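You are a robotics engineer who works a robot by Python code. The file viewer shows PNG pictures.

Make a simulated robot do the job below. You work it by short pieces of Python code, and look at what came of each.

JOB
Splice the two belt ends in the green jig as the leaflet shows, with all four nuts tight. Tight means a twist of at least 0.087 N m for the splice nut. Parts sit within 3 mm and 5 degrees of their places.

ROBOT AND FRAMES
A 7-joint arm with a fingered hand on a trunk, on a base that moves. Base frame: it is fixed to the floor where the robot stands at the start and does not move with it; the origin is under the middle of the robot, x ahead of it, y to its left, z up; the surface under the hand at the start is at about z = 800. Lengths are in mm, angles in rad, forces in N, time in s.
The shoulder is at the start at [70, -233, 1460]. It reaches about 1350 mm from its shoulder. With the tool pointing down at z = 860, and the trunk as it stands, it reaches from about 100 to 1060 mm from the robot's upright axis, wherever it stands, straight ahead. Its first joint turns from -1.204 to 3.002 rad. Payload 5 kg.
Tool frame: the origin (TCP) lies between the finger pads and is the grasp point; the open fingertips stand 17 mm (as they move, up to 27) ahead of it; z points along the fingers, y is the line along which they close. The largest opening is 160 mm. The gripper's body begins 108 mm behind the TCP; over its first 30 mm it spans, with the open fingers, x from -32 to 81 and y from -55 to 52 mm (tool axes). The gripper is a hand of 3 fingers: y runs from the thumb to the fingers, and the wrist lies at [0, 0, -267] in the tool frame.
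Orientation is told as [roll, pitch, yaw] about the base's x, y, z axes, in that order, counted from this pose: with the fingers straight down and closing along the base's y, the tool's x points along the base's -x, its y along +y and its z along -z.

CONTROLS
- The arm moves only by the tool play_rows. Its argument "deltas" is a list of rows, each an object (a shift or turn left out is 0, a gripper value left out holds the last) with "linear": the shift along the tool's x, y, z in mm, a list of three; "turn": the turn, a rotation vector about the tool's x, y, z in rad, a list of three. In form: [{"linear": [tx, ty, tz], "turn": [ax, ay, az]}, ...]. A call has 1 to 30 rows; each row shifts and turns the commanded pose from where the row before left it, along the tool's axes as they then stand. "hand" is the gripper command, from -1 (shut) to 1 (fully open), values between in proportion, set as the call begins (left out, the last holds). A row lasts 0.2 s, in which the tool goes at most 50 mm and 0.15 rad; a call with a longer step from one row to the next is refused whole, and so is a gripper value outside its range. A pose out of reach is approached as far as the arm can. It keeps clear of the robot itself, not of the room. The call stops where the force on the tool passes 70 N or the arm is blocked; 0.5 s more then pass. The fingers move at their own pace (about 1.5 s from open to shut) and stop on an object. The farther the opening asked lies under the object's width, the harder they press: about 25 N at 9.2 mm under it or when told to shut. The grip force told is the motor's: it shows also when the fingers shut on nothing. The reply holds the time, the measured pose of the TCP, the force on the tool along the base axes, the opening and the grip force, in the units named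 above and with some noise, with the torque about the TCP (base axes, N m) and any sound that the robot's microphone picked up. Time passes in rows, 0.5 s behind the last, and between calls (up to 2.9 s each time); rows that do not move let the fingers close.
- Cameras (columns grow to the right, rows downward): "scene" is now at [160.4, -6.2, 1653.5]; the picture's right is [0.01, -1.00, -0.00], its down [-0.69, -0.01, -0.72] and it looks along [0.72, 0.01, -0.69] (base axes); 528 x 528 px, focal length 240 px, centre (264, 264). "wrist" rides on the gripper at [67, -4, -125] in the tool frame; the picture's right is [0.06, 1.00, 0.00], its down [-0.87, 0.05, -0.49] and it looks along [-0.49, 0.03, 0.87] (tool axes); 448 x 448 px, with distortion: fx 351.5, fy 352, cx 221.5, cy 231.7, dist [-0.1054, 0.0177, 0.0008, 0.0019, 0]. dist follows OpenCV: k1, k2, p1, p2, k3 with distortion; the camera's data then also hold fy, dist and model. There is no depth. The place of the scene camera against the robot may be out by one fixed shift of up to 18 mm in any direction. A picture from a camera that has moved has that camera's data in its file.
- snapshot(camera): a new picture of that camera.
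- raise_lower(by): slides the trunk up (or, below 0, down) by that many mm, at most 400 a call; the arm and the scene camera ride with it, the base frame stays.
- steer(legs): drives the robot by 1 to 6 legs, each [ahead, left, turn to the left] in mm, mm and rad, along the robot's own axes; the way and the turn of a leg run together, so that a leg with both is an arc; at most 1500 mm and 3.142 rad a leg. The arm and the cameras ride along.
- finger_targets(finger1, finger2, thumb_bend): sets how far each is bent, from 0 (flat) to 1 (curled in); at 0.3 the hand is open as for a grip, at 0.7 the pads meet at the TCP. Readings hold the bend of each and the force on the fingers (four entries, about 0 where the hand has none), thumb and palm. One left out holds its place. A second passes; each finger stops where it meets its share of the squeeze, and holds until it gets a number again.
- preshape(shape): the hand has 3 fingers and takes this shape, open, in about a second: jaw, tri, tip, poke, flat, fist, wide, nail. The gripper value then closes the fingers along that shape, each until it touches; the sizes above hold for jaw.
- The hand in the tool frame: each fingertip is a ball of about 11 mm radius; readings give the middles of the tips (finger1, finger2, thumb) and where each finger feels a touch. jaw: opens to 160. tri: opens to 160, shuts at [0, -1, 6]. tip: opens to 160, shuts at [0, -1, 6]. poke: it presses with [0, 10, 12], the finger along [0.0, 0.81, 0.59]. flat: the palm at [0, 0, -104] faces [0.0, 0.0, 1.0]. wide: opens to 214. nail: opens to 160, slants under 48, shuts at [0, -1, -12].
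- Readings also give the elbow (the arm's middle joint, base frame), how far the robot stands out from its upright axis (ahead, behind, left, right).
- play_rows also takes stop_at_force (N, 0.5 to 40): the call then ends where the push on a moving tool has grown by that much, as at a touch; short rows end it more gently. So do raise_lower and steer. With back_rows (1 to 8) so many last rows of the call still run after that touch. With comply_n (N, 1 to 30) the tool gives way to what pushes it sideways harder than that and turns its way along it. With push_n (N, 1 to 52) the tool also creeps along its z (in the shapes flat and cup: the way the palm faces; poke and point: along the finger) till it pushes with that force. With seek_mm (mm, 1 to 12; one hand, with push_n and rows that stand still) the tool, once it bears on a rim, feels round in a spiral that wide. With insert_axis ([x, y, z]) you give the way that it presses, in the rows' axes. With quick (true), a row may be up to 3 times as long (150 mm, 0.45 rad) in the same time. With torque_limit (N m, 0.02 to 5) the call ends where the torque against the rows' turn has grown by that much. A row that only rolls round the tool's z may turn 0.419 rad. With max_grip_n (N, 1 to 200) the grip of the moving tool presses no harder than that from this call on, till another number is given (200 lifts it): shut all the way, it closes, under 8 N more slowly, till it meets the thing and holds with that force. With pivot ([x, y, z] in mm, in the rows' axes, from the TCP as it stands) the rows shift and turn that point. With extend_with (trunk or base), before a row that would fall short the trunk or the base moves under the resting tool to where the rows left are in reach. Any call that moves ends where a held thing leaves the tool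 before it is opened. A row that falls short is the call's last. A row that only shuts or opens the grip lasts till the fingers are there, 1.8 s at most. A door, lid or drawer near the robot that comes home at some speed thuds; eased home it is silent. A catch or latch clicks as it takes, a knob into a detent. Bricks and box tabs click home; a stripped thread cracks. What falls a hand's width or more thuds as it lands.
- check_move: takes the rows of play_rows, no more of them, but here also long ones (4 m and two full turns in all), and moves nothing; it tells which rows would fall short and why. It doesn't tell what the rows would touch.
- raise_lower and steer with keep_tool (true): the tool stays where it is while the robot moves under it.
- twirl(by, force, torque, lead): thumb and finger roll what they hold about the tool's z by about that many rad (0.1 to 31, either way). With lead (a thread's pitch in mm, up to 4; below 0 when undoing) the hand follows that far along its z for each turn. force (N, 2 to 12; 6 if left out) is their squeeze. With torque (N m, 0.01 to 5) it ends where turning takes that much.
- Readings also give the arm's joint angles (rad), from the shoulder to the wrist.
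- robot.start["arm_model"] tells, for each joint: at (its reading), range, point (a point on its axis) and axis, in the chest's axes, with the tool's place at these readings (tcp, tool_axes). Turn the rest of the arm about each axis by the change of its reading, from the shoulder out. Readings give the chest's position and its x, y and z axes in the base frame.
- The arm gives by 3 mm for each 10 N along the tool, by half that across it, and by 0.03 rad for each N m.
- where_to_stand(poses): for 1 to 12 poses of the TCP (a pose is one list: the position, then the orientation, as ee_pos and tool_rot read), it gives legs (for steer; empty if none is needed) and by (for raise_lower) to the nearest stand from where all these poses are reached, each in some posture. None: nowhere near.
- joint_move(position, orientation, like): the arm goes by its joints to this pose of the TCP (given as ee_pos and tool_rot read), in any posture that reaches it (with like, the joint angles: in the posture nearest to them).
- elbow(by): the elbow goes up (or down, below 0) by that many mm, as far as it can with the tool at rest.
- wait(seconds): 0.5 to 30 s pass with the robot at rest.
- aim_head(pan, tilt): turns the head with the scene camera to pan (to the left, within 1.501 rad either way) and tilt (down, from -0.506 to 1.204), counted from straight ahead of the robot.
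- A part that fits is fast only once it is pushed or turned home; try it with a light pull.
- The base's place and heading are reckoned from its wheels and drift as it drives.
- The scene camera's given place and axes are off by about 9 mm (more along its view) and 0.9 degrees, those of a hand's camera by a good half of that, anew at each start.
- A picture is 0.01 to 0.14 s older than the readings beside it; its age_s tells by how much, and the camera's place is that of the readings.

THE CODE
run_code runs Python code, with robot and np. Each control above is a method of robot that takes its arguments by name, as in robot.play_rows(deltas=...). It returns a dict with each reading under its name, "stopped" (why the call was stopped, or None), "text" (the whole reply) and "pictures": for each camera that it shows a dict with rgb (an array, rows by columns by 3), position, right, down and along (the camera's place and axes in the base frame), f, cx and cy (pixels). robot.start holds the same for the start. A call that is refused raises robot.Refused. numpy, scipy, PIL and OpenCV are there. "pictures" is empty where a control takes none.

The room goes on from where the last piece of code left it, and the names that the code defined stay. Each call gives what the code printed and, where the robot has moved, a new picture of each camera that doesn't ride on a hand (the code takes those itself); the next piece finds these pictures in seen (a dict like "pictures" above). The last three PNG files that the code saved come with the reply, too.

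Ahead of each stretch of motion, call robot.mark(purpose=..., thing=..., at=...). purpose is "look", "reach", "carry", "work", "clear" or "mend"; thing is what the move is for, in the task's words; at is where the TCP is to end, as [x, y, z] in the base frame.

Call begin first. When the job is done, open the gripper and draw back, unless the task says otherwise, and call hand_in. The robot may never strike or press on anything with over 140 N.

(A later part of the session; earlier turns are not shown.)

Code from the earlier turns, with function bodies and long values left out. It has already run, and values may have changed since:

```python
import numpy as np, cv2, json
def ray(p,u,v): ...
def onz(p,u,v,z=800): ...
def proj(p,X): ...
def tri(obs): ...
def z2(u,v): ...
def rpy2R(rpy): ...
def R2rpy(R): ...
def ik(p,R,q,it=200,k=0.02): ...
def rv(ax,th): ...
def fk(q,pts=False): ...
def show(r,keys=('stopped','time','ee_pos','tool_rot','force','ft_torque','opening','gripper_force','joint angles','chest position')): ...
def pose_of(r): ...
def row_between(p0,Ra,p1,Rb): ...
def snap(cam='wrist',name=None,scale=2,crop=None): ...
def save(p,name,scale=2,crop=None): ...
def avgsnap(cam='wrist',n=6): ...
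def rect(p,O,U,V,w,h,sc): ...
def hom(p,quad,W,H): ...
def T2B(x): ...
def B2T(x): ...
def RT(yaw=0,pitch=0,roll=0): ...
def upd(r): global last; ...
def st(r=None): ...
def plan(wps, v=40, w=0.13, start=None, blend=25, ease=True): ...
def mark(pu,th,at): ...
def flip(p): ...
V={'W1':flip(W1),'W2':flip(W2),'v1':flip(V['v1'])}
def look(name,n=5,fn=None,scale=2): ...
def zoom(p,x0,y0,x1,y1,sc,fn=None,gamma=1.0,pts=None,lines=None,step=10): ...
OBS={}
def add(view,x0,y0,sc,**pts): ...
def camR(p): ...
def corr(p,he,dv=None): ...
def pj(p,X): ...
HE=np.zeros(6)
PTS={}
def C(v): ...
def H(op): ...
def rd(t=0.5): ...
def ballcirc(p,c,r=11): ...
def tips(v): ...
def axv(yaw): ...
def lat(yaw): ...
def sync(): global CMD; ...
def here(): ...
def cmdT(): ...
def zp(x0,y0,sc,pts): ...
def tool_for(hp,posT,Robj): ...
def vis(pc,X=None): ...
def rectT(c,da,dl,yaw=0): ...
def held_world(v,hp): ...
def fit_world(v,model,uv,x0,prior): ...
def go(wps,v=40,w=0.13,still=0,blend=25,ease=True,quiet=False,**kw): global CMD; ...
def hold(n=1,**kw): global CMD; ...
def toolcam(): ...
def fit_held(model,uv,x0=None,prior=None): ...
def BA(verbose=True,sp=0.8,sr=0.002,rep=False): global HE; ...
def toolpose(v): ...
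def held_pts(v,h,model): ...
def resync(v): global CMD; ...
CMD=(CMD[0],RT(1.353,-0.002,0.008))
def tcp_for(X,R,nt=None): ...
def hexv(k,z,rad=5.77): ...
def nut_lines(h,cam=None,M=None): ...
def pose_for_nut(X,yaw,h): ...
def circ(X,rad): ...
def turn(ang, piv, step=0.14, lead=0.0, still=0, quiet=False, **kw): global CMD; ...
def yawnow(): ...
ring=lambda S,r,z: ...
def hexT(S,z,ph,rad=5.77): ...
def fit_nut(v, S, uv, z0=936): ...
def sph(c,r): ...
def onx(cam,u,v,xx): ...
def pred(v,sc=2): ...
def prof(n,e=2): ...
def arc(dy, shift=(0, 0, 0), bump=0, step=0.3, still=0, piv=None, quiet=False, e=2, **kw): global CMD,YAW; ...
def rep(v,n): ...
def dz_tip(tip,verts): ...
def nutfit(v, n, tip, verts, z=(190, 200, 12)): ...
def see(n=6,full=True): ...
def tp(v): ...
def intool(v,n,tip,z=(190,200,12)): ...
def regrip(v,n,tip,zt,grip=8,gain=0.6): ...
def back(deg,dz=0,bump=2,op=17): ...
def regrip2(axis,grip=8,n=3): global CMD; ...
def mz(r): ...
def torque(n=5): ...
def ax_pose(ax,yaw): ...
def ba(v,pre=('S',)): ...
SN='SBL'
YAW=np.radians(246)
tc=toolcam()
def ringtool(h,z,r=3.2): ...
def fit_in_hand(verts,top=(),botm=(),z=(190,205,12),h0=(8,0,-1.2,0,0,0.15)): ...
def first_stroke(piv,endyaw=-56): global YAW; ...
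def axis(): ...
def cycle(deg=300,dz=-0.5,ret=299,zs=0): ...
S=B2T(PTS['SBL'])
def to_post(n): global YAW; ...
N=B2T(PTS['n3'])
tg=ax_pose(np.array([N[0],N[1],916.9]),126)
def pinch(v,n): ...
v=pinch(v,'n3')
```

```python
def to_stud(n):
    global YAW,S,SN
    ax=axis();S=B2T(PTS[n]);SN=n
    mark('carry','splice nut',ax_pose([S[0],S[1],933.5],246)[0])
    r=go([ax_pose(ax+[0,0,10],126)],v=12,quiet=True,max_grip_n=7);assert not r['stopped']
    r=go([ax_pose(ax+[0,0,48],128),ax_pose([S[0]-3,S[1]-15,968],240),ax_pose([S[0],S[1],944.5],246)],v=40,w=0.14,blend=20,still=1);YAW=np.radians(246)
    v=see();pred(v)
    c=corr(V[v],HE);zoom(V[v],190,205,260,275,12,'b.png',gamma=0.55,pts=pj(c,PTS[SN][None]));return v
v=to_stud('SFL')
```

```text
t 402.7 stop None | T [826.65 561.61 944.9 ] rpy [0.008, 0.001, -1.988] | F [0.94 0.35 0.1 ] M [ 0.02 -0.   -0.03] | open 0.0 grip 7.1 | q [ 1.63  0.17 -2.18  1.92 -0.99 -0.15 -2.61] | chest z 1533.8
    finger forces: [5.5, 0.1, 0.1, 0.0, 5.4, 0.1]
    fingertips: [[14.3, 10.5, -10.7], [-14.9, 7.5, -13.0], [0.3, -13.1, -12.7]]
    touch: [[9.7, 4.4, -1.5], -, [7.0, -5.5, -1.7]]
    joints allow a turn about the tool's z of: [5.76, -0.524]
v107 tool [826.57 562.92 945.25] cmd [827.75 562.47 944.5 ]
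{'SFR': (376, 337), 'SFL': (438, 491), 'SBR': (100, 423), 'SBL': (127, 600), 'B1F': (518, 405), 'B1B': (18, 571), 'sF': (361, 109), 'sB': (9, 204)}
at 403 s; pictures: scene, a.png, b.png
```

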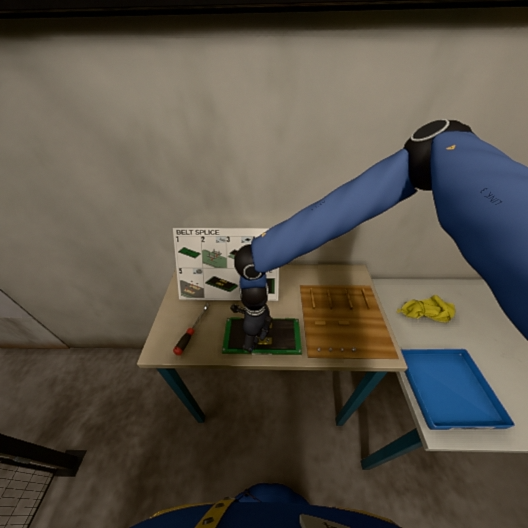

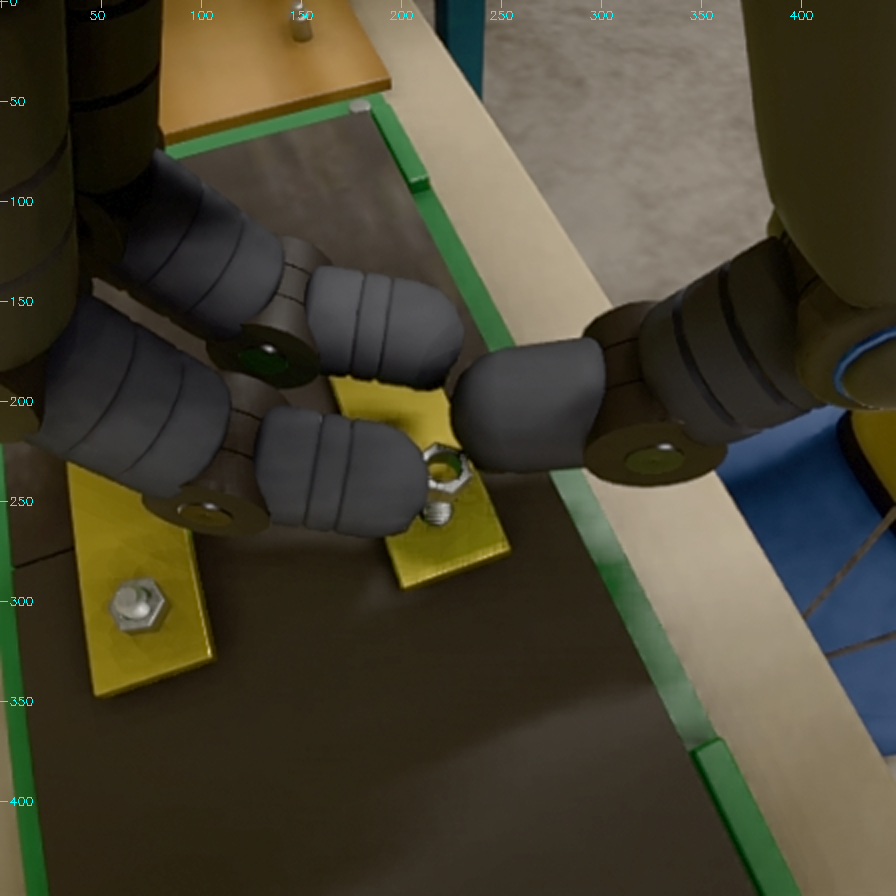

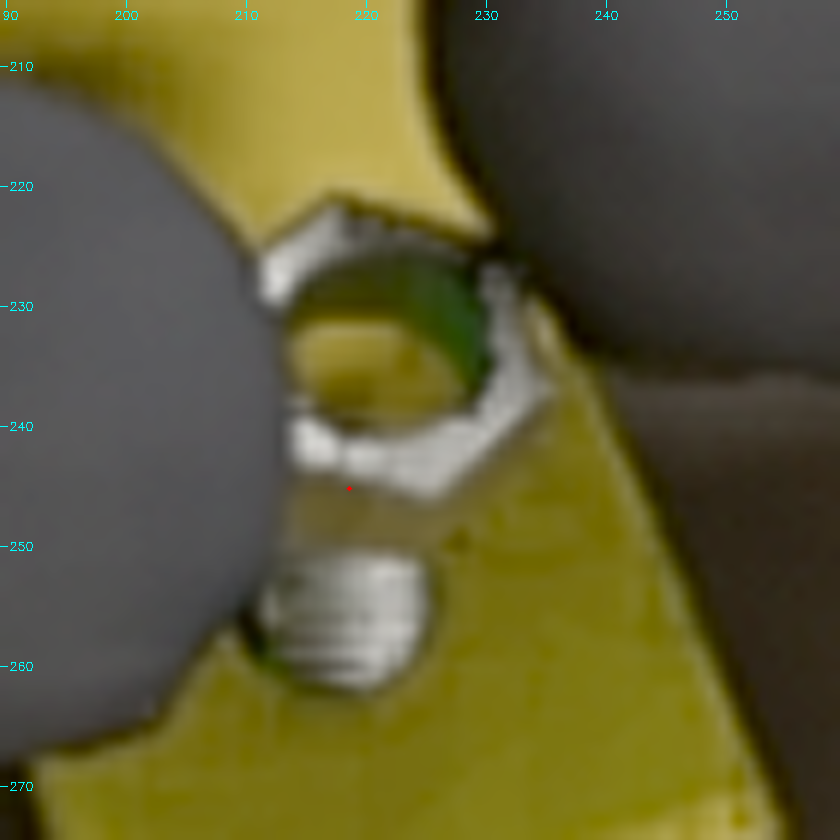

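```python
add(v,0,0,2,SBL=(126,597),sF=(359,106),B1B=(14,568))
ba(v);rep(v,'SFL');c=C(v)
h3,b3=fit_in_hand([(332,191),(554,388),(434,501)],top=[(490,345),(465,410),(390,437),(330,425),(380,252),(440,265),(305,290)],botm=[(305,322),(365,317),(425,340),(462,385)],h0=(8,0,-1.4,0,0,0.15))
zoom(V[v],190,205,260,275,12,'b.png',gamma=0.55,lines=nut_lines(h3)+[pj(c,ring(S,3,928.2)),pj(c,ring(S,1.9,S[2]))])
```

```text
v107 dv [ 0.2   0.37 -0.5 ] [ 1.3  1.4 -1.5] []
SBL [894.21 570.12 937.61]; SBR [894.23 528.21 937.74]; SFL [830.29 569.64 938.1 ]; SFR [830.4  527.96 937.6 ]

tool [826.5  563.48 944.7 ] [0.007, 0.001, -1.991] cmd [827.75 562.47 944.5 ] SFL in tool [7.16 0.9  6.6 ]
nut [ 7.55 -0.33 -1.28] rot deg [-8.07 -0.77  9.07] bottom [7.49 0.01 1.19] rms 0.28988783286453346
at 403 s; pictures: b.png
```

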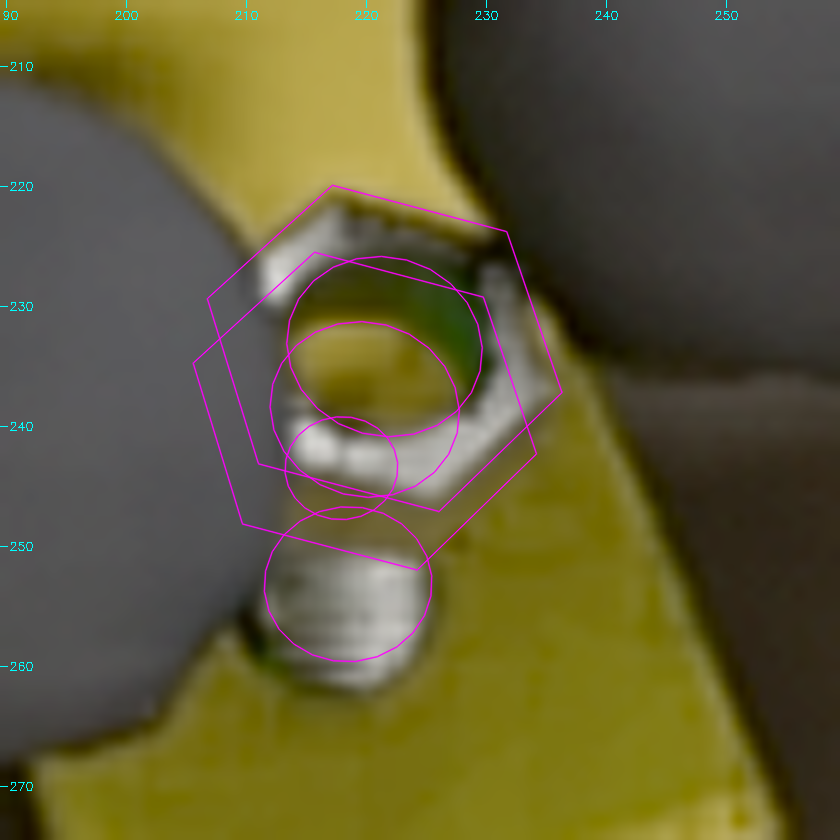

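```python
p,R=CMD
mark('carry','splice nut',B2T(p+R@np.array([0.1,1.0,10.5])))
go([(B2T(p+R@np.array([0.1,1.0,1.5])),R),(B2T(p+R@np.array([0.1,1.0,4.4])),R)],v=8,blend=0.8,still=1)
v=see();pred(v)
P0,Rr=tp(v);gap=P0[2]-b3[2]-S[2];print('gap',gap)
zoom(V[v],190,205,260,275,12,'b.png',gamma=0.45,pts=pj(tc,np.array([b3+[0,0,gap]])))
```

```text
t 403.1 stop None | T [826.84 561.68 941.  ] rpy [0.008, 0.0, -1.988] | F [0.42 0.59 0.5 ] M [ 0.03 -0.01  0.01] | open 0.0 grip 6.8 | q [ 1.62  0.17 -2.18  1.91 -0.99 -0.15 -2.61] | chest z 1533.7
    finger forces: [5.4, 0.0, 0.1, 0.0, 5.5, 0.1]
    fingertips: [[14.3, 10.5, -10.7], [-14.9, 7.5, -13.0], [0.3, -13.1, -12.7]]
    touch: [[9.1, 3.7, -0.7], -, [7.7, -5.8, -0.9]]
    joints allow a turn about the tool's z of: [5.76, -0.524]
v108 tool [826.21 564.52 939.09] cmd [828.7  562.15 940.1 ]
{'SFR': (369, 316), 'SFL': (432, 471), 'SBR': (85, 403), 'SBL': (110, 583), 'B1F': (516, 386), 'sF': (357, 91)}
gap -0.21600195984399306
at 403 s; pictures: scene, a.png, b.png
```

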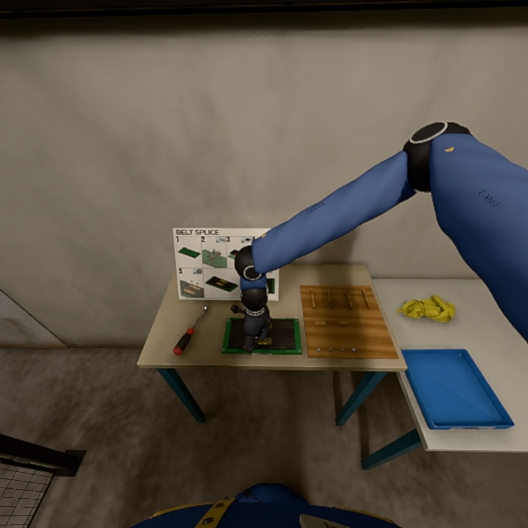

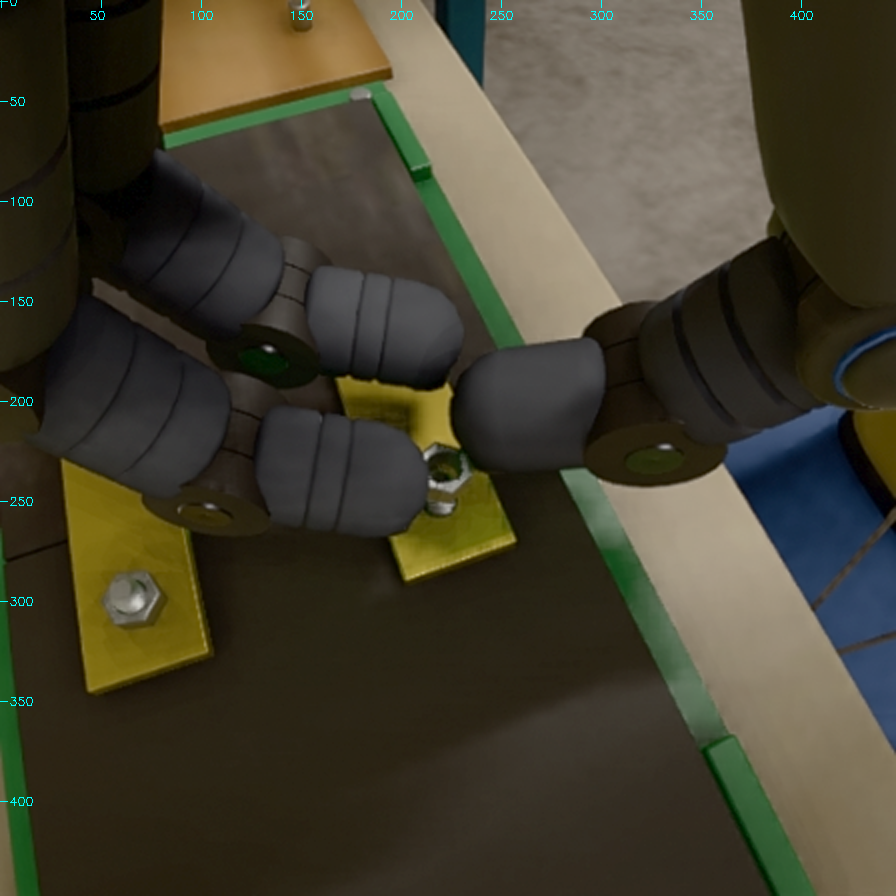

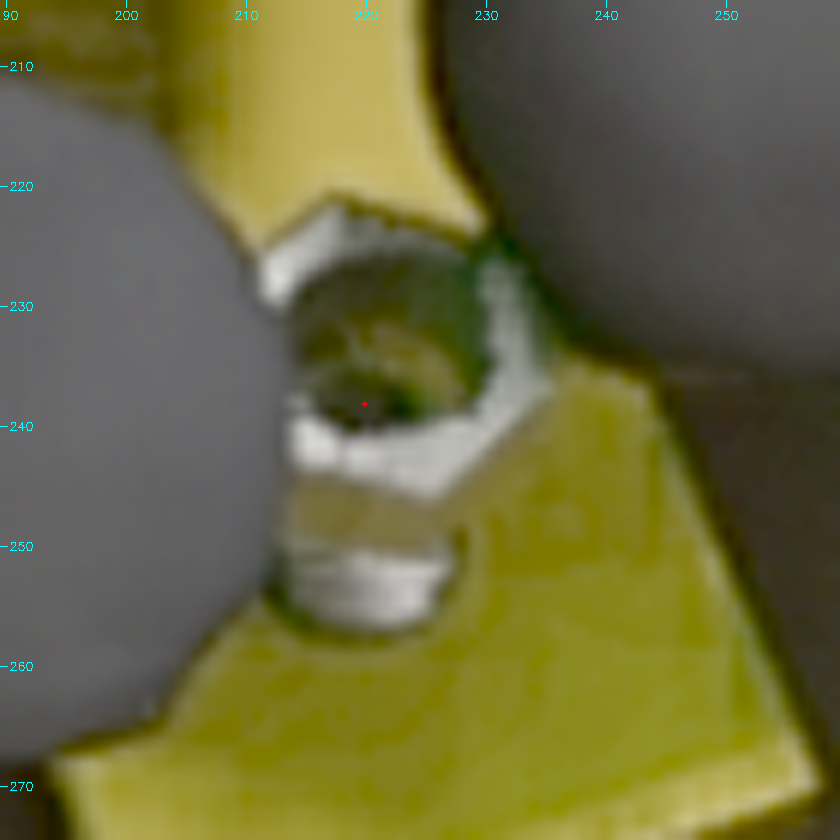

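```python
p,R=CMD
r=go((B2T(p+R@np.array([0,0.1,6.9])),R),v=1.0,ease=False,still=1,stop_at_force=2.5)
v=see(4,False)
zoom(V[v],190,205,260,275,12,'b.png',gamma=0.5)
```

```text
t 405.2 stop stopped in row 8: the force on the tool changed by as much as was asked; the commanded pose now lies on the row's line, as far along as the tool got | T [827.06 562.51 933.1 ] rpy [0.008, 0.001, -1.988] | F [-0.73 -0.06  1.1 ] M [0.   0.   0.06] | open 0.1 grip 7.0 | q [ 1.62  0.17 -2.19  1.9  -0.98 -0.16 -2.62] | chest z 1533.7
    finger forces: [5.4, 0.0, 0.0, 0.0, 6.3, 0.1]
    fingertips: [[15.4, 12.1, -11.1], [-14.9, 7.5, -13.0], [0.3, -13.6, -12.6]]
    touch: [[8.6, 5.2, -2.4], -, [6.1, -4.5, -2.1]]
    joints allow a turn about the tool's z of: [5.76, -0.524]
    stopped in row 8: the force on the tool changed by as much as was asked; the commanded pose now lies on the row's line, as far along as the tool got
v109 tool [828.02 564.88 934.53] cmd [828.79 562.11 933.2 ]
at 405 s; pictures: scene, b.png
```

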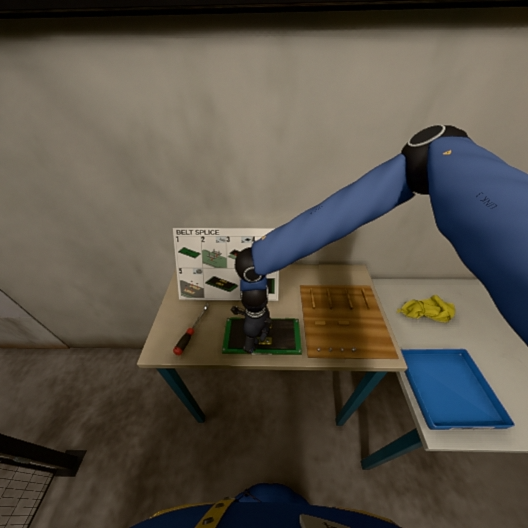

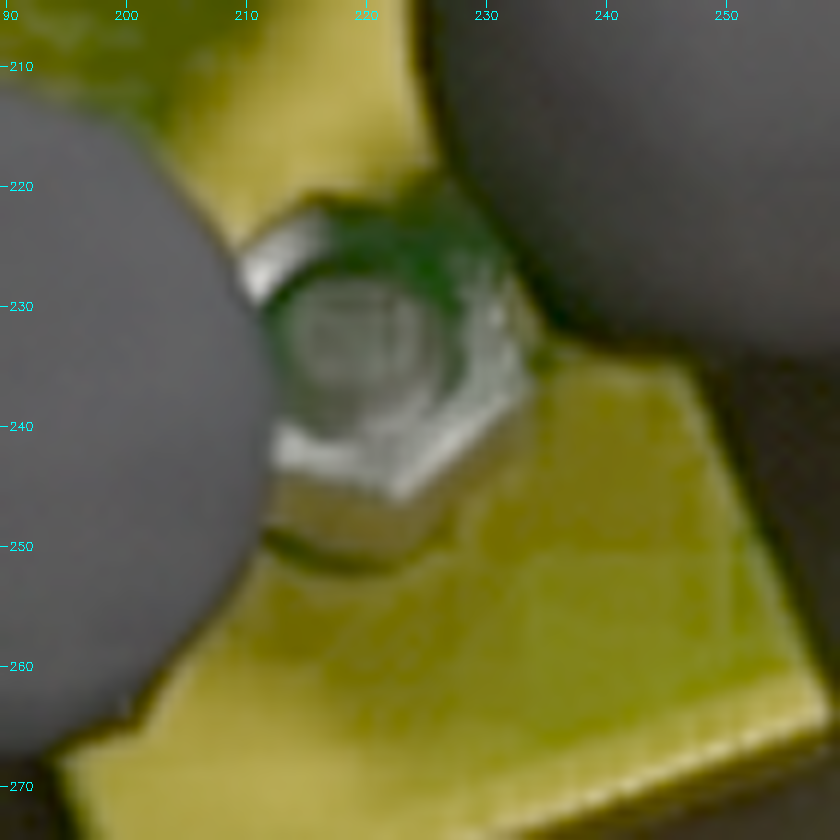

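```python
mark('work','splice nut',ax_pose([S[0],S[1],932.3],-56)[0])
r=first_stroke([7.5,0.1,0])
v=see(3,False);zoom(V[v],190,200,260,270,12,'c.png',gamma=0.55)
if not r['stopped']:
    mark('work','splice nut',ax_pose([S[0],S[1],932.5],244)[0])
    back(300,dz=932.8-cmdT()[2],bump=3.5)
v=see();pred(v)
```

```text
t 408.6 stop None | T [825.4  576.85 933.5 ] rpy [-0.005, 0.004, 2.192] | F [-3.05  1.85  2.2 ] M [-0.01  0.02 -0.02] | open 0.6 grip 6.5 | q [ 1.42  0.25 -1.92  1.86 -1.24 -0.26 -0.59] | chest z 1533.8
    finger forces: [6.3, 0.0, 0.0, 0.0, 6.3, 0.0]
    fingertips: [[15.4, 12.1, -11.1], [-14.9, 7.5, -13.0], [0.3, -13.6, -12.6]]
    touch: [[9.0, 5.2, -0.9], -, [6.4, -5.9, -2.1]]
    joints allow a turn about the tool's z of: [3.665, -2.618]
t 412.5 stop None | T [834.97 562.5  933.2 ] rpy [0.004, -0.007, -0.982] | F [-1.4  -0.53  3.4 ] M [ 0.03  0.01 -0.01] | open 0.1 grip 7.1 | q [ 1.4   0.27 -1.9   1.85 -1.25 -0.27  2.55] | chest z 1535.3
    finger forces: [6.8, 0.0, 0.0, 0.0, 7.0, 0.1]
    fingertips: [[15.4, 12.1, -11.1], [-14.9, 7.5, -13.0], [0.1, -12.0, -12.1]]
    touch: [[9.5, 4.9, -1.6], -, [6.8, -5.1, -1.8]]
    joints allow a turn about the tool's z of: [0.524, -5.76]
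    yaw -56.0 axis cmd [831.93 568.92 933.5 ]
v110 tool [834.48 564.34 933.08] cmd [836.05 562.65 933.5 ]
t 418.7 stop None | T [825.92 560.16 931.7 ] rpy [0.008, 0.001, -2.021] | F [ 0.09  0.04 -0.4 ] M [ 0.01 -0.01  0.03] | open 16.0 grip 0.0 | q [ 1.65  0.14 -2.24  1.91 -0.92 -0.14 -2.57] | chest z 1533.4
    finger forces: [0.1, 0.1, 0.0, 0.0, 0.1, 0.1]
    fingertips: [[15.1, 19.4, -12.2], [-15.6, 17.3, -12.6], [0.4, -21.0, -12.4]]
    joints allow a turn about the tool's z of: [5.76, -0.524]
    yaw 244.0 axis cmd [831.3  568.62 932.8 ]
v111 tool [826.76 561.29 931.39] cmd [828.51 561.52 932.8 ]
{'SFR': (367, 305), 'SFL': (442, 467), 'SBR': (68, 405), 'SBL': (100, 597), 'B1F': (523, 375), 'sF': (343, 76)}
at 419 s; pictures: scene, c.png, b.png, a.png
```

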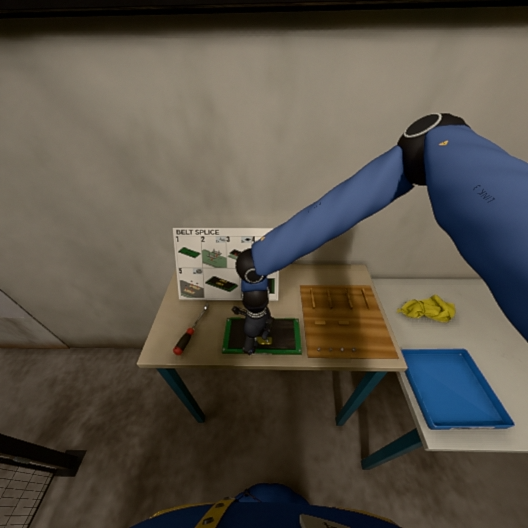

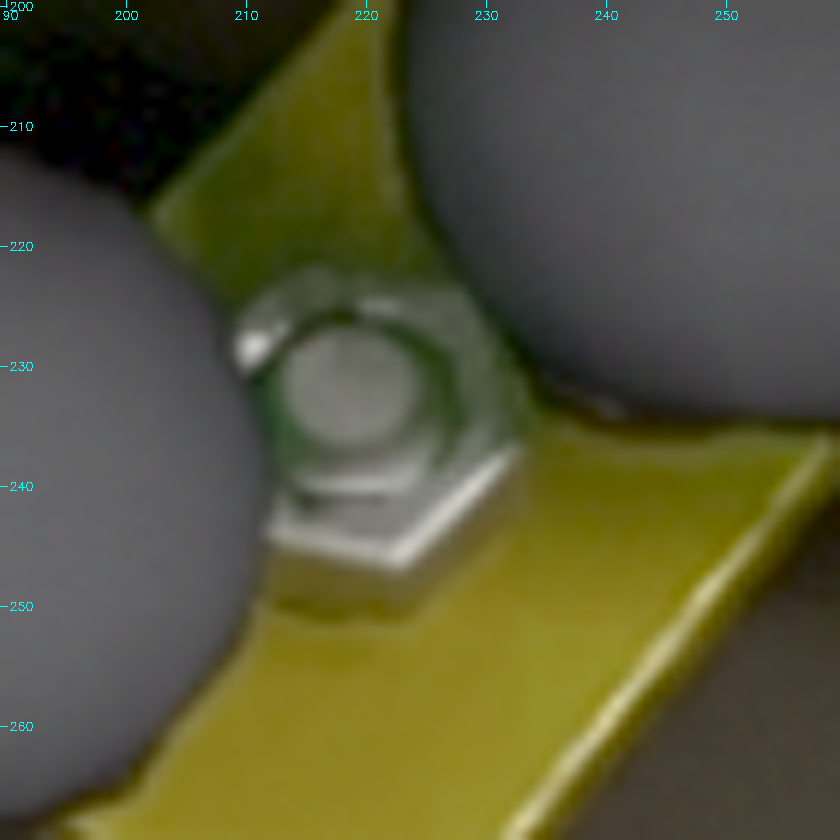

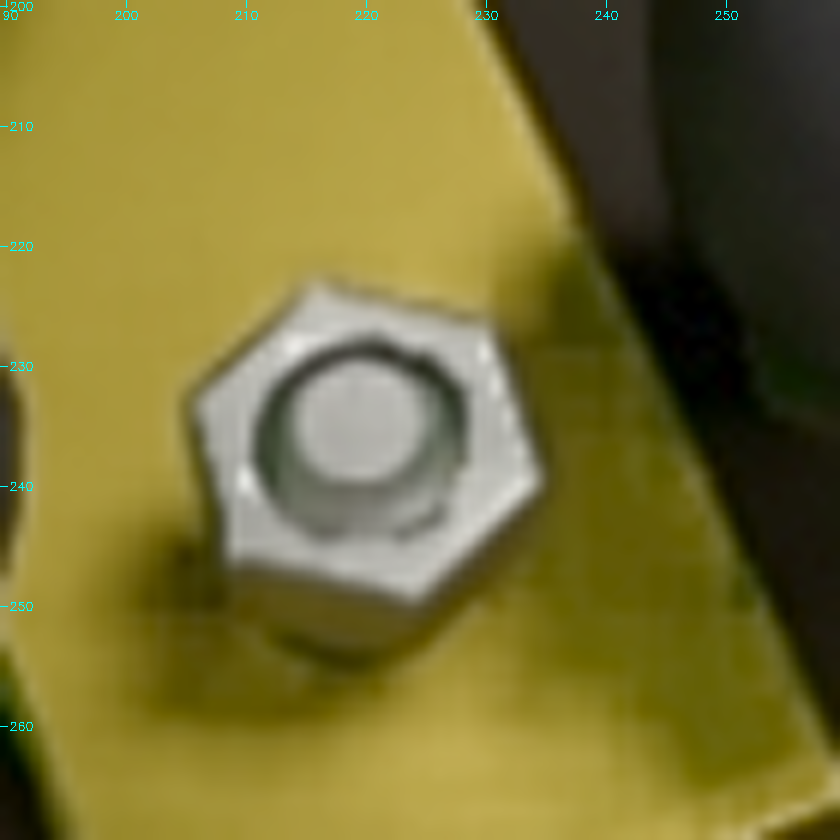

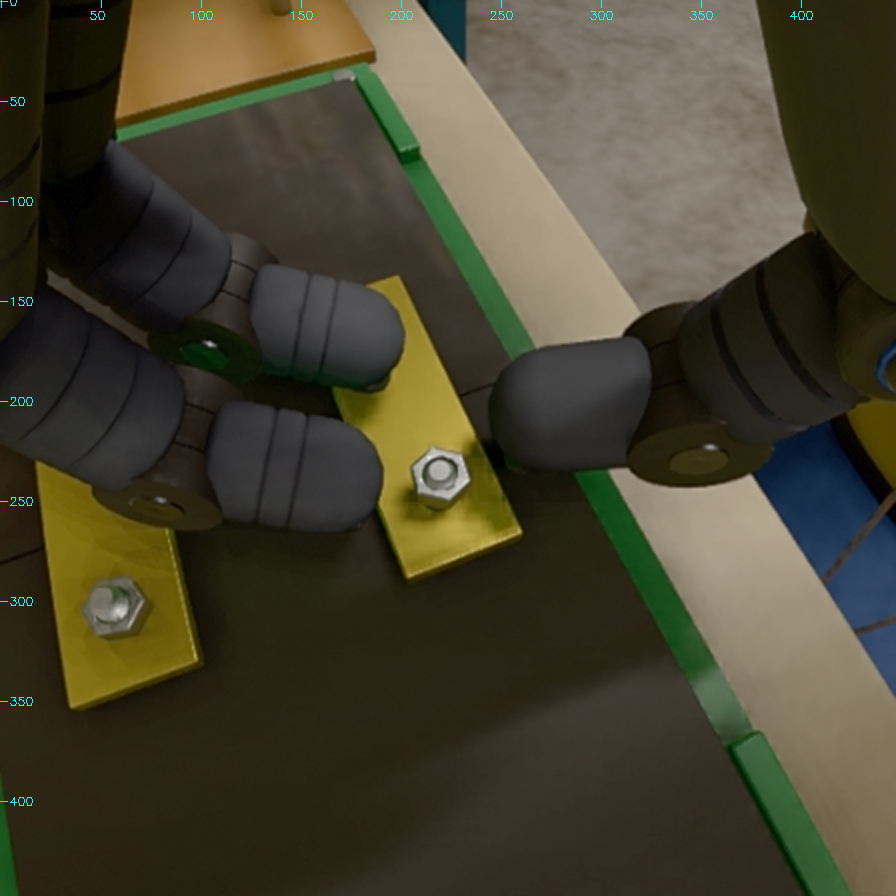

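```python
nutfit(v,'SFL',(358,421),[(314,281),(492,324),(546,484),(418,603),(228,561),(186,402)]);del OBS[(v,'SFL')];print(intool(v,'SFL',(358,421)))
p,R=CMD;d=np.array([0.7,0,-0.3]);mark('work','splice nut',B2T(p+R@d))
go((B2T(p+R@d),R),v=10,quiet=True,ease=False)
cycle(300,dz=-0.2,zs=-0.5,ret=300)
v=see(4,False)
cycle(300,dz=-0.7,zs=-0.4,ret=300)
v=see();pred(v)
```

```text
v111 nut top 936.71 (tip-1.40) flats 53.4
(array([ 9.64, -0.03, -6.69]), np.float64(931.394720120841))
  grip [4.3, 0.0, 0.1, 0.0, 4.1, 0.0] [[8.3, 4.4, -2.1], None, [7.8, -5.0, -2.8]] [-0.21  0.56 -0.2 ]
t 426.4 stop None | T [832.66 560.98 932.3 ] rpy [0.004, -0.009, -0.983] | F [ 0.27 -0.43  1.6 ] M [ 0.02 -0.02  0.  ] | open 0.0 grip 7.0 | q [ 1.4   0.27 -1.9   1.85 -1.26 -0.28  2.55] | chest z 1537.1
    finger forces: [5.7, 0.0, 0.0, 0.1, 6.1, 0.0]
    fingertips: [[15.9, 11.6, -10.6], [-15.7, 6.3, -13.9], [-0.3, -13.4, -13.2]]
    touch: [[9.0, 5.9, -1.1], -, [7.8, -4.5, -0.7]]
    joints allow a turn about the tool's z of: [0.524, -5.76]
    yaw -56.0 axis cmd [831.61 569.24 932.6 ]
v112 tool [833.93 564.34 931.95] cmd [836.35 563.28 932.6 ]
t 432.0 stop None | T [826.44 561.32 931.2 ] rpy [0.007, -0.002, -2.021] | F [0.07 0.67 0.  ] M [0.02 0.02 0.02] | open 16.8 grip 0.1 | q [ 1.63  0.14 -2.24  1.89 -0.93 -0.14 -2.57] | chest z 1543.5
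    finger forces: [0.0, 0.1, 0.0, 0.0, 0.1, 0.0]
    fingertips: [[14.9, 18.9, -12.2], [-14.9, 19.1, -11.6], [1.0, -21.2, -13.0]]
    joints allow a turn about the tool's z of: [5.76, -0.524]
    yaw 244.0 axis cmd [831.61 569.24 932.4 ]
v113 tool [826.6  563.8  931.25] cmd [828.81 562.15 932.4 ]
  grip [4.8, 0.0, 0.0, 0.0, 4.7, 0.0] [[9.6, 5.2, -2.0], None, [7.3, -5.0, -2.0]] [0.05 0.44 0.3 ]
t 439.3 stop None | T [833.32 562.62 932.1 ] rpy [0.002, -0.009, -0.981] | F [-0.58 -0.43  0.4 ] M [ 0.02 -0.    0.  ] | open 0.1 grip 8.2 | q [ 1.38  0.27 -1.89  1.84 -1.26 -0.28  2.54] | chest z 1543.5
    finger forces: [5.5, 0.1, 0.1, 0.1, 7.2, 0.1]
    fingertips: [[15.4, 12.4, -10.9], [-15.6, 6.2, -14.3], [-0.5, -14.1, -12.9]]
    touch: [[8.5, 5.2, -1.5], -, [7.3, -5.3, -2.5]]
    joints allow a turn about the tool's z of: [0.524, -5.76]
    yaw -56.0 axis cmd [831.61 569.24 932.  ]
v114 tool [832.81 563.68 932.92] cmd [836.35 563.28 932.  ]
t 445.0 stop None | T [826.14 560.99 931.1 ] rpy [0.01, 0.003, -2.021] | F [-0.15 -1.02 -0.3 ] M [ 0.01 -0.02  0.  ] | open 16.9 grip 0.0 | q [ 1.64  0.14 -2.25  1.89 -0.91 -0.14 -2.57] | chest z 1543.3
    finger forces: [0.0, 0.0, 0.0, 0.0, 0.0, 0.1]
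    fingertips: [[14.6, 19.3, -11.9], [-15.1, 18.4, -11.9], [-0.1, -20.0, -12.3]]
    joints allow a turn about the tool's z of: [5.76, -0.524]
    yaw 244.0 axis cmd [831.61 569.24 931.3 ]
v115 tool [825.67 563.2  931.51] cmd [828.81 562.15 931.3 ]
{'SFR': (360, 300), 'SFL': (432, 461), 'SBR': (62, 400), 'SBL': (93, 589), 'B1F': (515, 371), 'sF': (339, 75)}
at 445 s; pictures: scene, c.png, b.png, a.png
```

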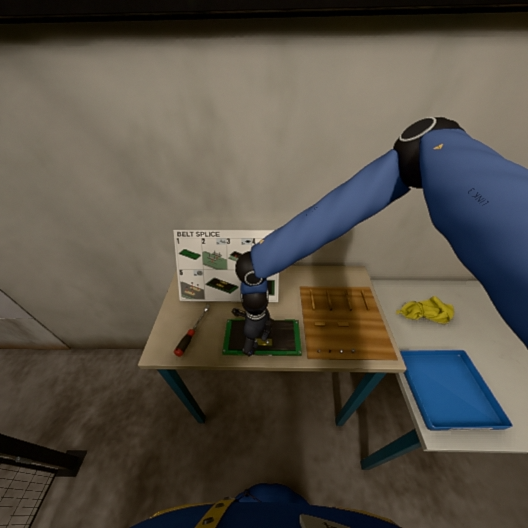

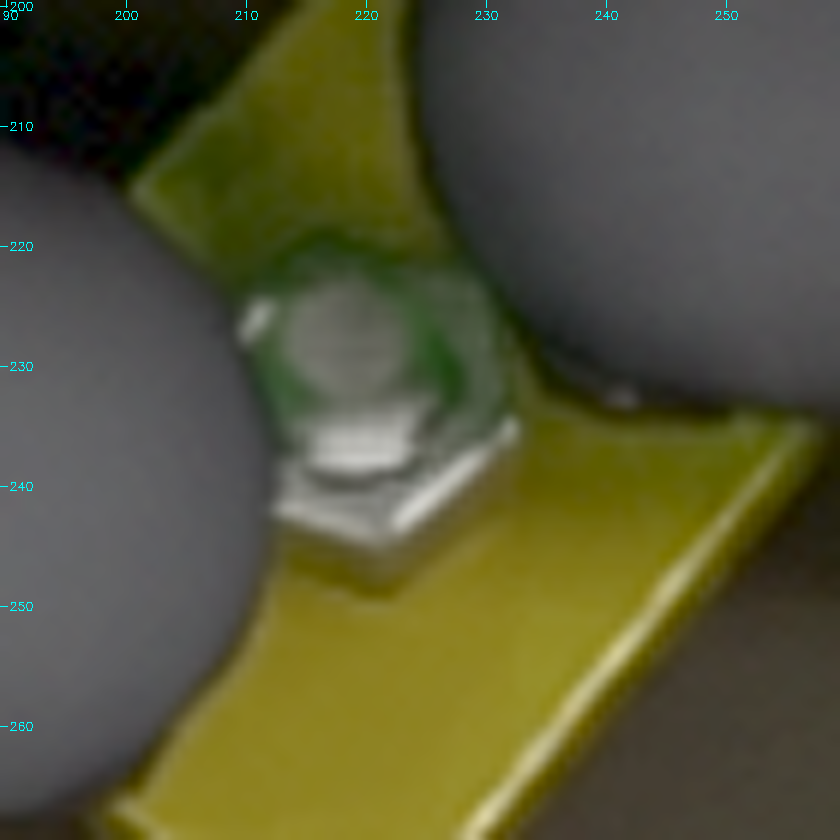

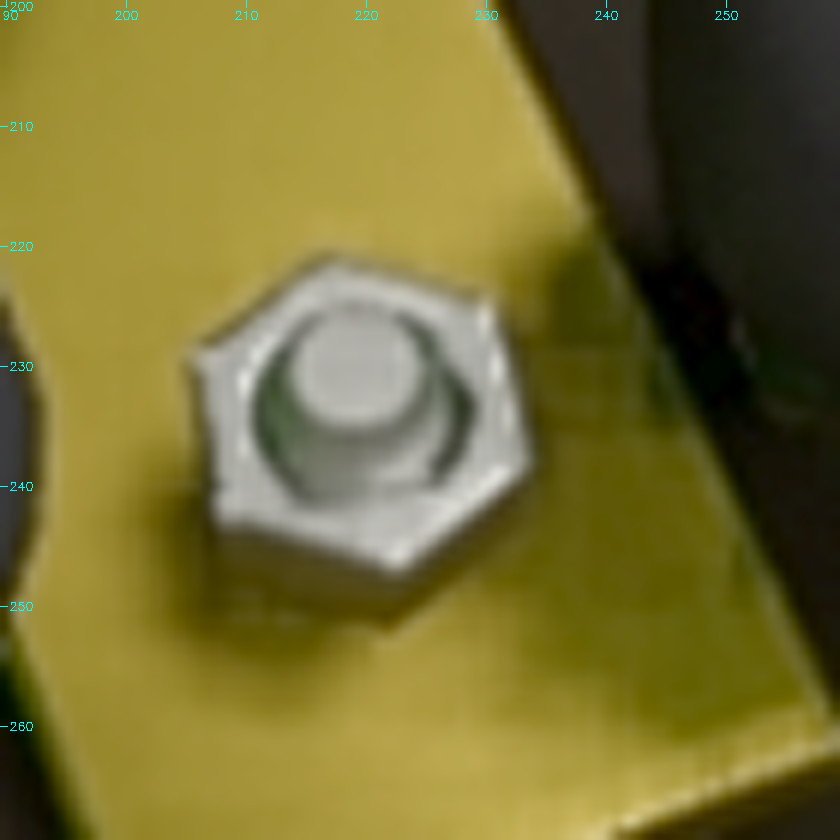

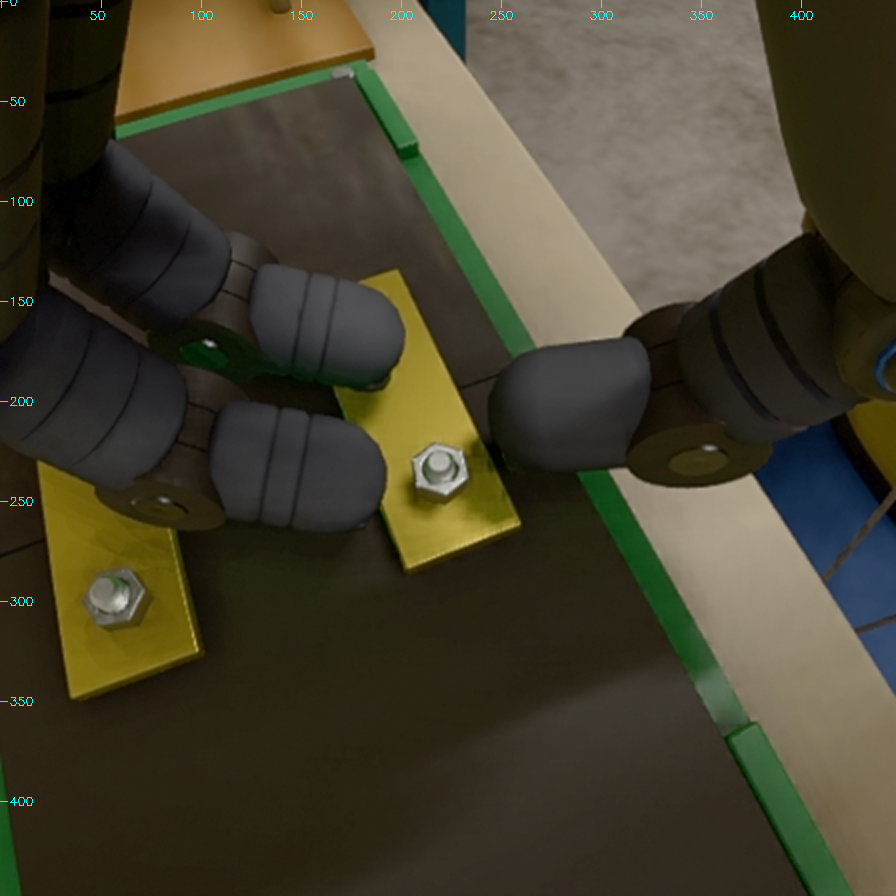

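```python
nutfit(v,'SFL',(356,368),[(332,256),(497,300),(535,465),(398,573),(217,524),(188,356)]);del OBS[(v,'SFL')];print(intool(v,'SFL',(356,368)))
cycle(238,dz=0.5,zs=-1.3,ret=237)
v=see();pred(v)
```

```text
v115 nut top 935.13 (tip-2.97) flats 48.8
(array([ 7.78,  0.16, -6.59]), np.float64(931.5068241587444))
  grip [3.2, 0.1, 0.1, 0.1, 3.2, 0.0] [[9.0, 5.4, -1.9], None, [6.8, -5.3, -2.5]] [-0.15 -0.16  0.2 ]
t 451.3 stop None | T [836.55 569.93 931.  ] rpy [-0.006, -0.01, 0.101] | F [ 1.92 -3.98  1.7 ] M [-0.03  0.01  0.07] | open 0.0 grip 7.8 | q [ 1.42  0.24 -1.95  1.83 -1.21 -0.26  1.47] | chest z 1544.2
    finger forces: [5.1, 0.0, 0.1, 0.0, 8.7, 0.0]
    fingertips: [[14.8, 11.2, -11.9], [-14.4, 5.6, -12.6], [0.2, -14.4, -13.1]]
    touch: [[8.8, 3.6, -2.1], -, [7.2, -6.1, -0.8]]
    joints allow a turn about the tool's z of: [1.571, -4.712]
    yaw 6.0 axis cmd [831.61 569.24 930.  ]
v116 tool [837.2  570.86 929.64] cmd [839.1  570.64 930.  ]
t 456.3 stop None | T [825.74 562.33 930.9 ] rpy [0.01, 0.0, -2.035] | F [ 0.47  0.18 -0.1 ] M [0.   0.   0.03] | open 17.5 grip 0.1 | q [ 1.63  0.14 -2.24  1.89 -0.93 -0.15 -2.56] | chest z 1540.8
    finger forces: [0.1, 0.0, 0.0, 0.0, 0.0, 0.0]
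    fingertips: [[15.4, 19.4, -12.1], [-15.0, 19.3, -12.1], [-0.7, -21.1, -13.4]]
    joints allow a turn about the tool's z of: [5.76, -0.524]
    yaw 243.0 axis cmd [831.61 569.24 930.5 ]
v117 tool [826.41 563.09 930.83] cmd [828.69 562.2  930.5 ]
{'SFR': (361, 299), 'SFL': (437, 458), 'SBR': (63, 402), 'SBL': (97, 592), 'B1F': (517, 367), 'sF': (335, 74)}
at 456 s; pictures: scene, c.png, b.png, a.png
```

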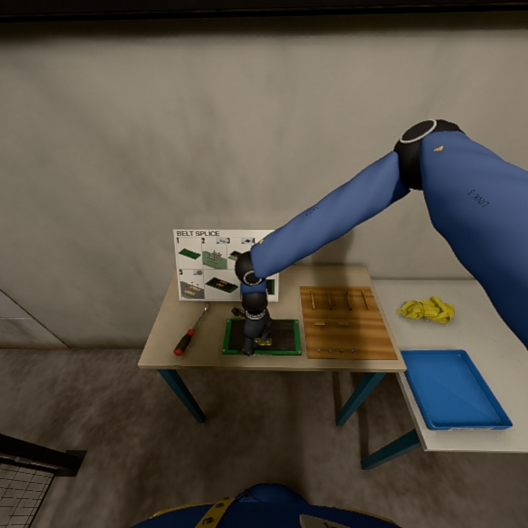

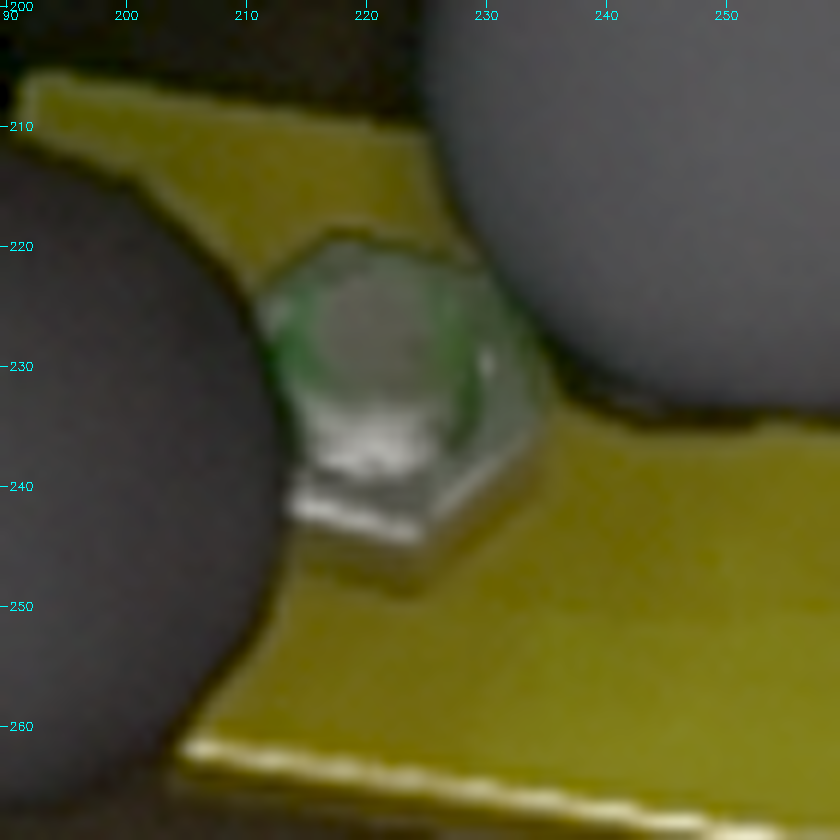

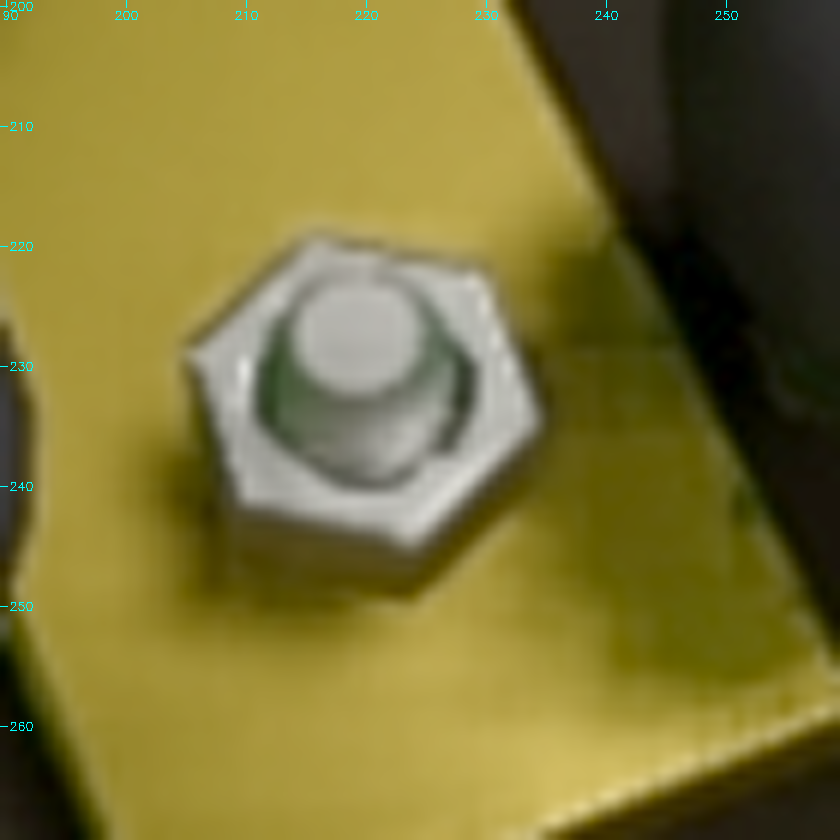

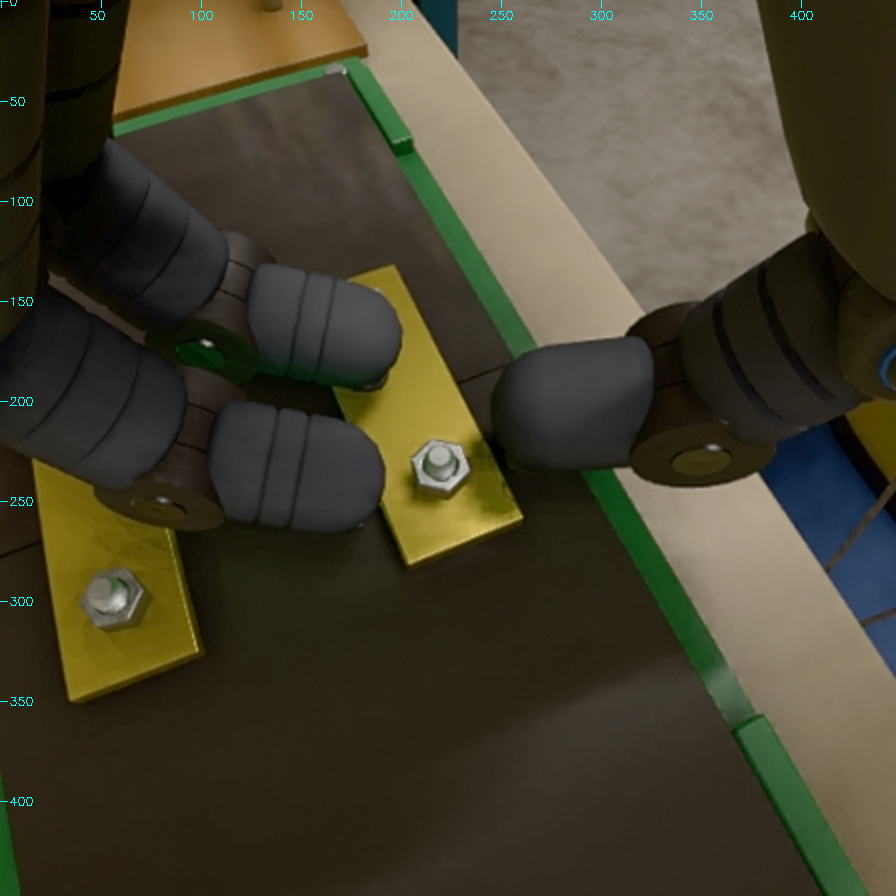

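```python
nutfit(v,'SFL',(358,336),[(314,233),(486,271),(546,421),(412,553),(239,506),(183,352)]);del OBS[(v,'SFL')];print(intool(v,'SFL',(358,336)))
mark('work','splice nut',ax_pose(axis()+[0,0,-1.2],6)[0])
r=upd(robot.play_rows(deltas=[{'linear':[0,0,0]}],hand=-1,max_grip_n=9));print('  grip',r['finger forces'],r.get('touch'),B2T(r['force']))
r=arc(np.radians(-237),shift=(0,-0.3,-1.2),step=0.19,torque_limit=0.1,still=1);print('Mz',mz(r))
v=see(2,False);zoom(V[v],190,200,260,270,12,'c.png',gamma=0.55)
if not r['stopped']:
    mark('work','splice nut',ax_pose(axis()+[0,0,0.7],186)[0])
    back(180,dz=0.7,bump=3.5,op=14)
v=see();pred(v)
```

```text
v117 nut top 934.55 (tip-3.55) flats 53.6
(array([ 7.02,  0.14, -7.27]), np.float64(930.8318861802036))
  grip [4.4, 0.1, 0.1, 0.0, 3.5, 0.0] [[8.2, 3.6, -1.7], None, [7.4, -5.9, -2.3]] [1.7  0.32 0.3 ]
t 463.4 stop None | T [836.72 570.63 928.  ] rpy [-0.007, -0.008, 0.104] | F [3.1  0.85 1.4 ] M [-0.02  0.02  0.01] | open 0.0 grip 8.7 | q [ 1.41  0.25 -1.93  1.83 -1.23 -0.26  1.46] | chest z 1545.1
    finger forces: [7.2, 0.0, 0.0, 0.1, 7.8, 0.1]
    fingertips: [[14.6, 11.2, -11.3], [-15.2, 5.2, -14.0], [0.0, -14.5, -12.8]]
    touch: [[9.6, 3.7, -1.2], -, [6.9, -5.4, -1.0]]
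    joints allow a turn about the tool's z of: [1.571, -4.712]
    yaw 6.0 axis cmd [831.61 568.94 929.3 ]
Mz 0.012049373748243908
v118 tool [835.84 570.66 930.18] cmd [839.1  570.34 929.3 ]
t 467.8 stop None | T [822.73 567.19 929.2 ] rpy [0.003, 0.006, -3.033] | F [-0.17  1.01  0.7 ] M [-0.   -0.02 -0.02] | open 13.1 grip 0.0 | q [ 1.61  0.14 -2.21  1.89 -0.96 -0.16 -1.56] | chest z 1541.5
    finger forces: [0.1, 0.0, 0.0, 0.1, 0.0, 0.0]
    fingertips: [[14.4, 18.3, -11.6], [-15.2, 16.7, -12.1], [0.0, -18.7, -12.4]]
    joints allow a turn about the tool's z of: [4.712, -1.571]
    yaw 186.0 axis cmd [831.61 568.94 930.  ]
v119 tool [822.05 568.72 928.56] cmd [824.11 567.55 930.  ]
{'SFR': (221, 424), 'SFL': (439, 456), 'SBR': (94, 788), 'SBL': (364, 849), 'B1F': (371, 361)}
at 468 s; pictures: scene, c.png, b.png, a.png
```

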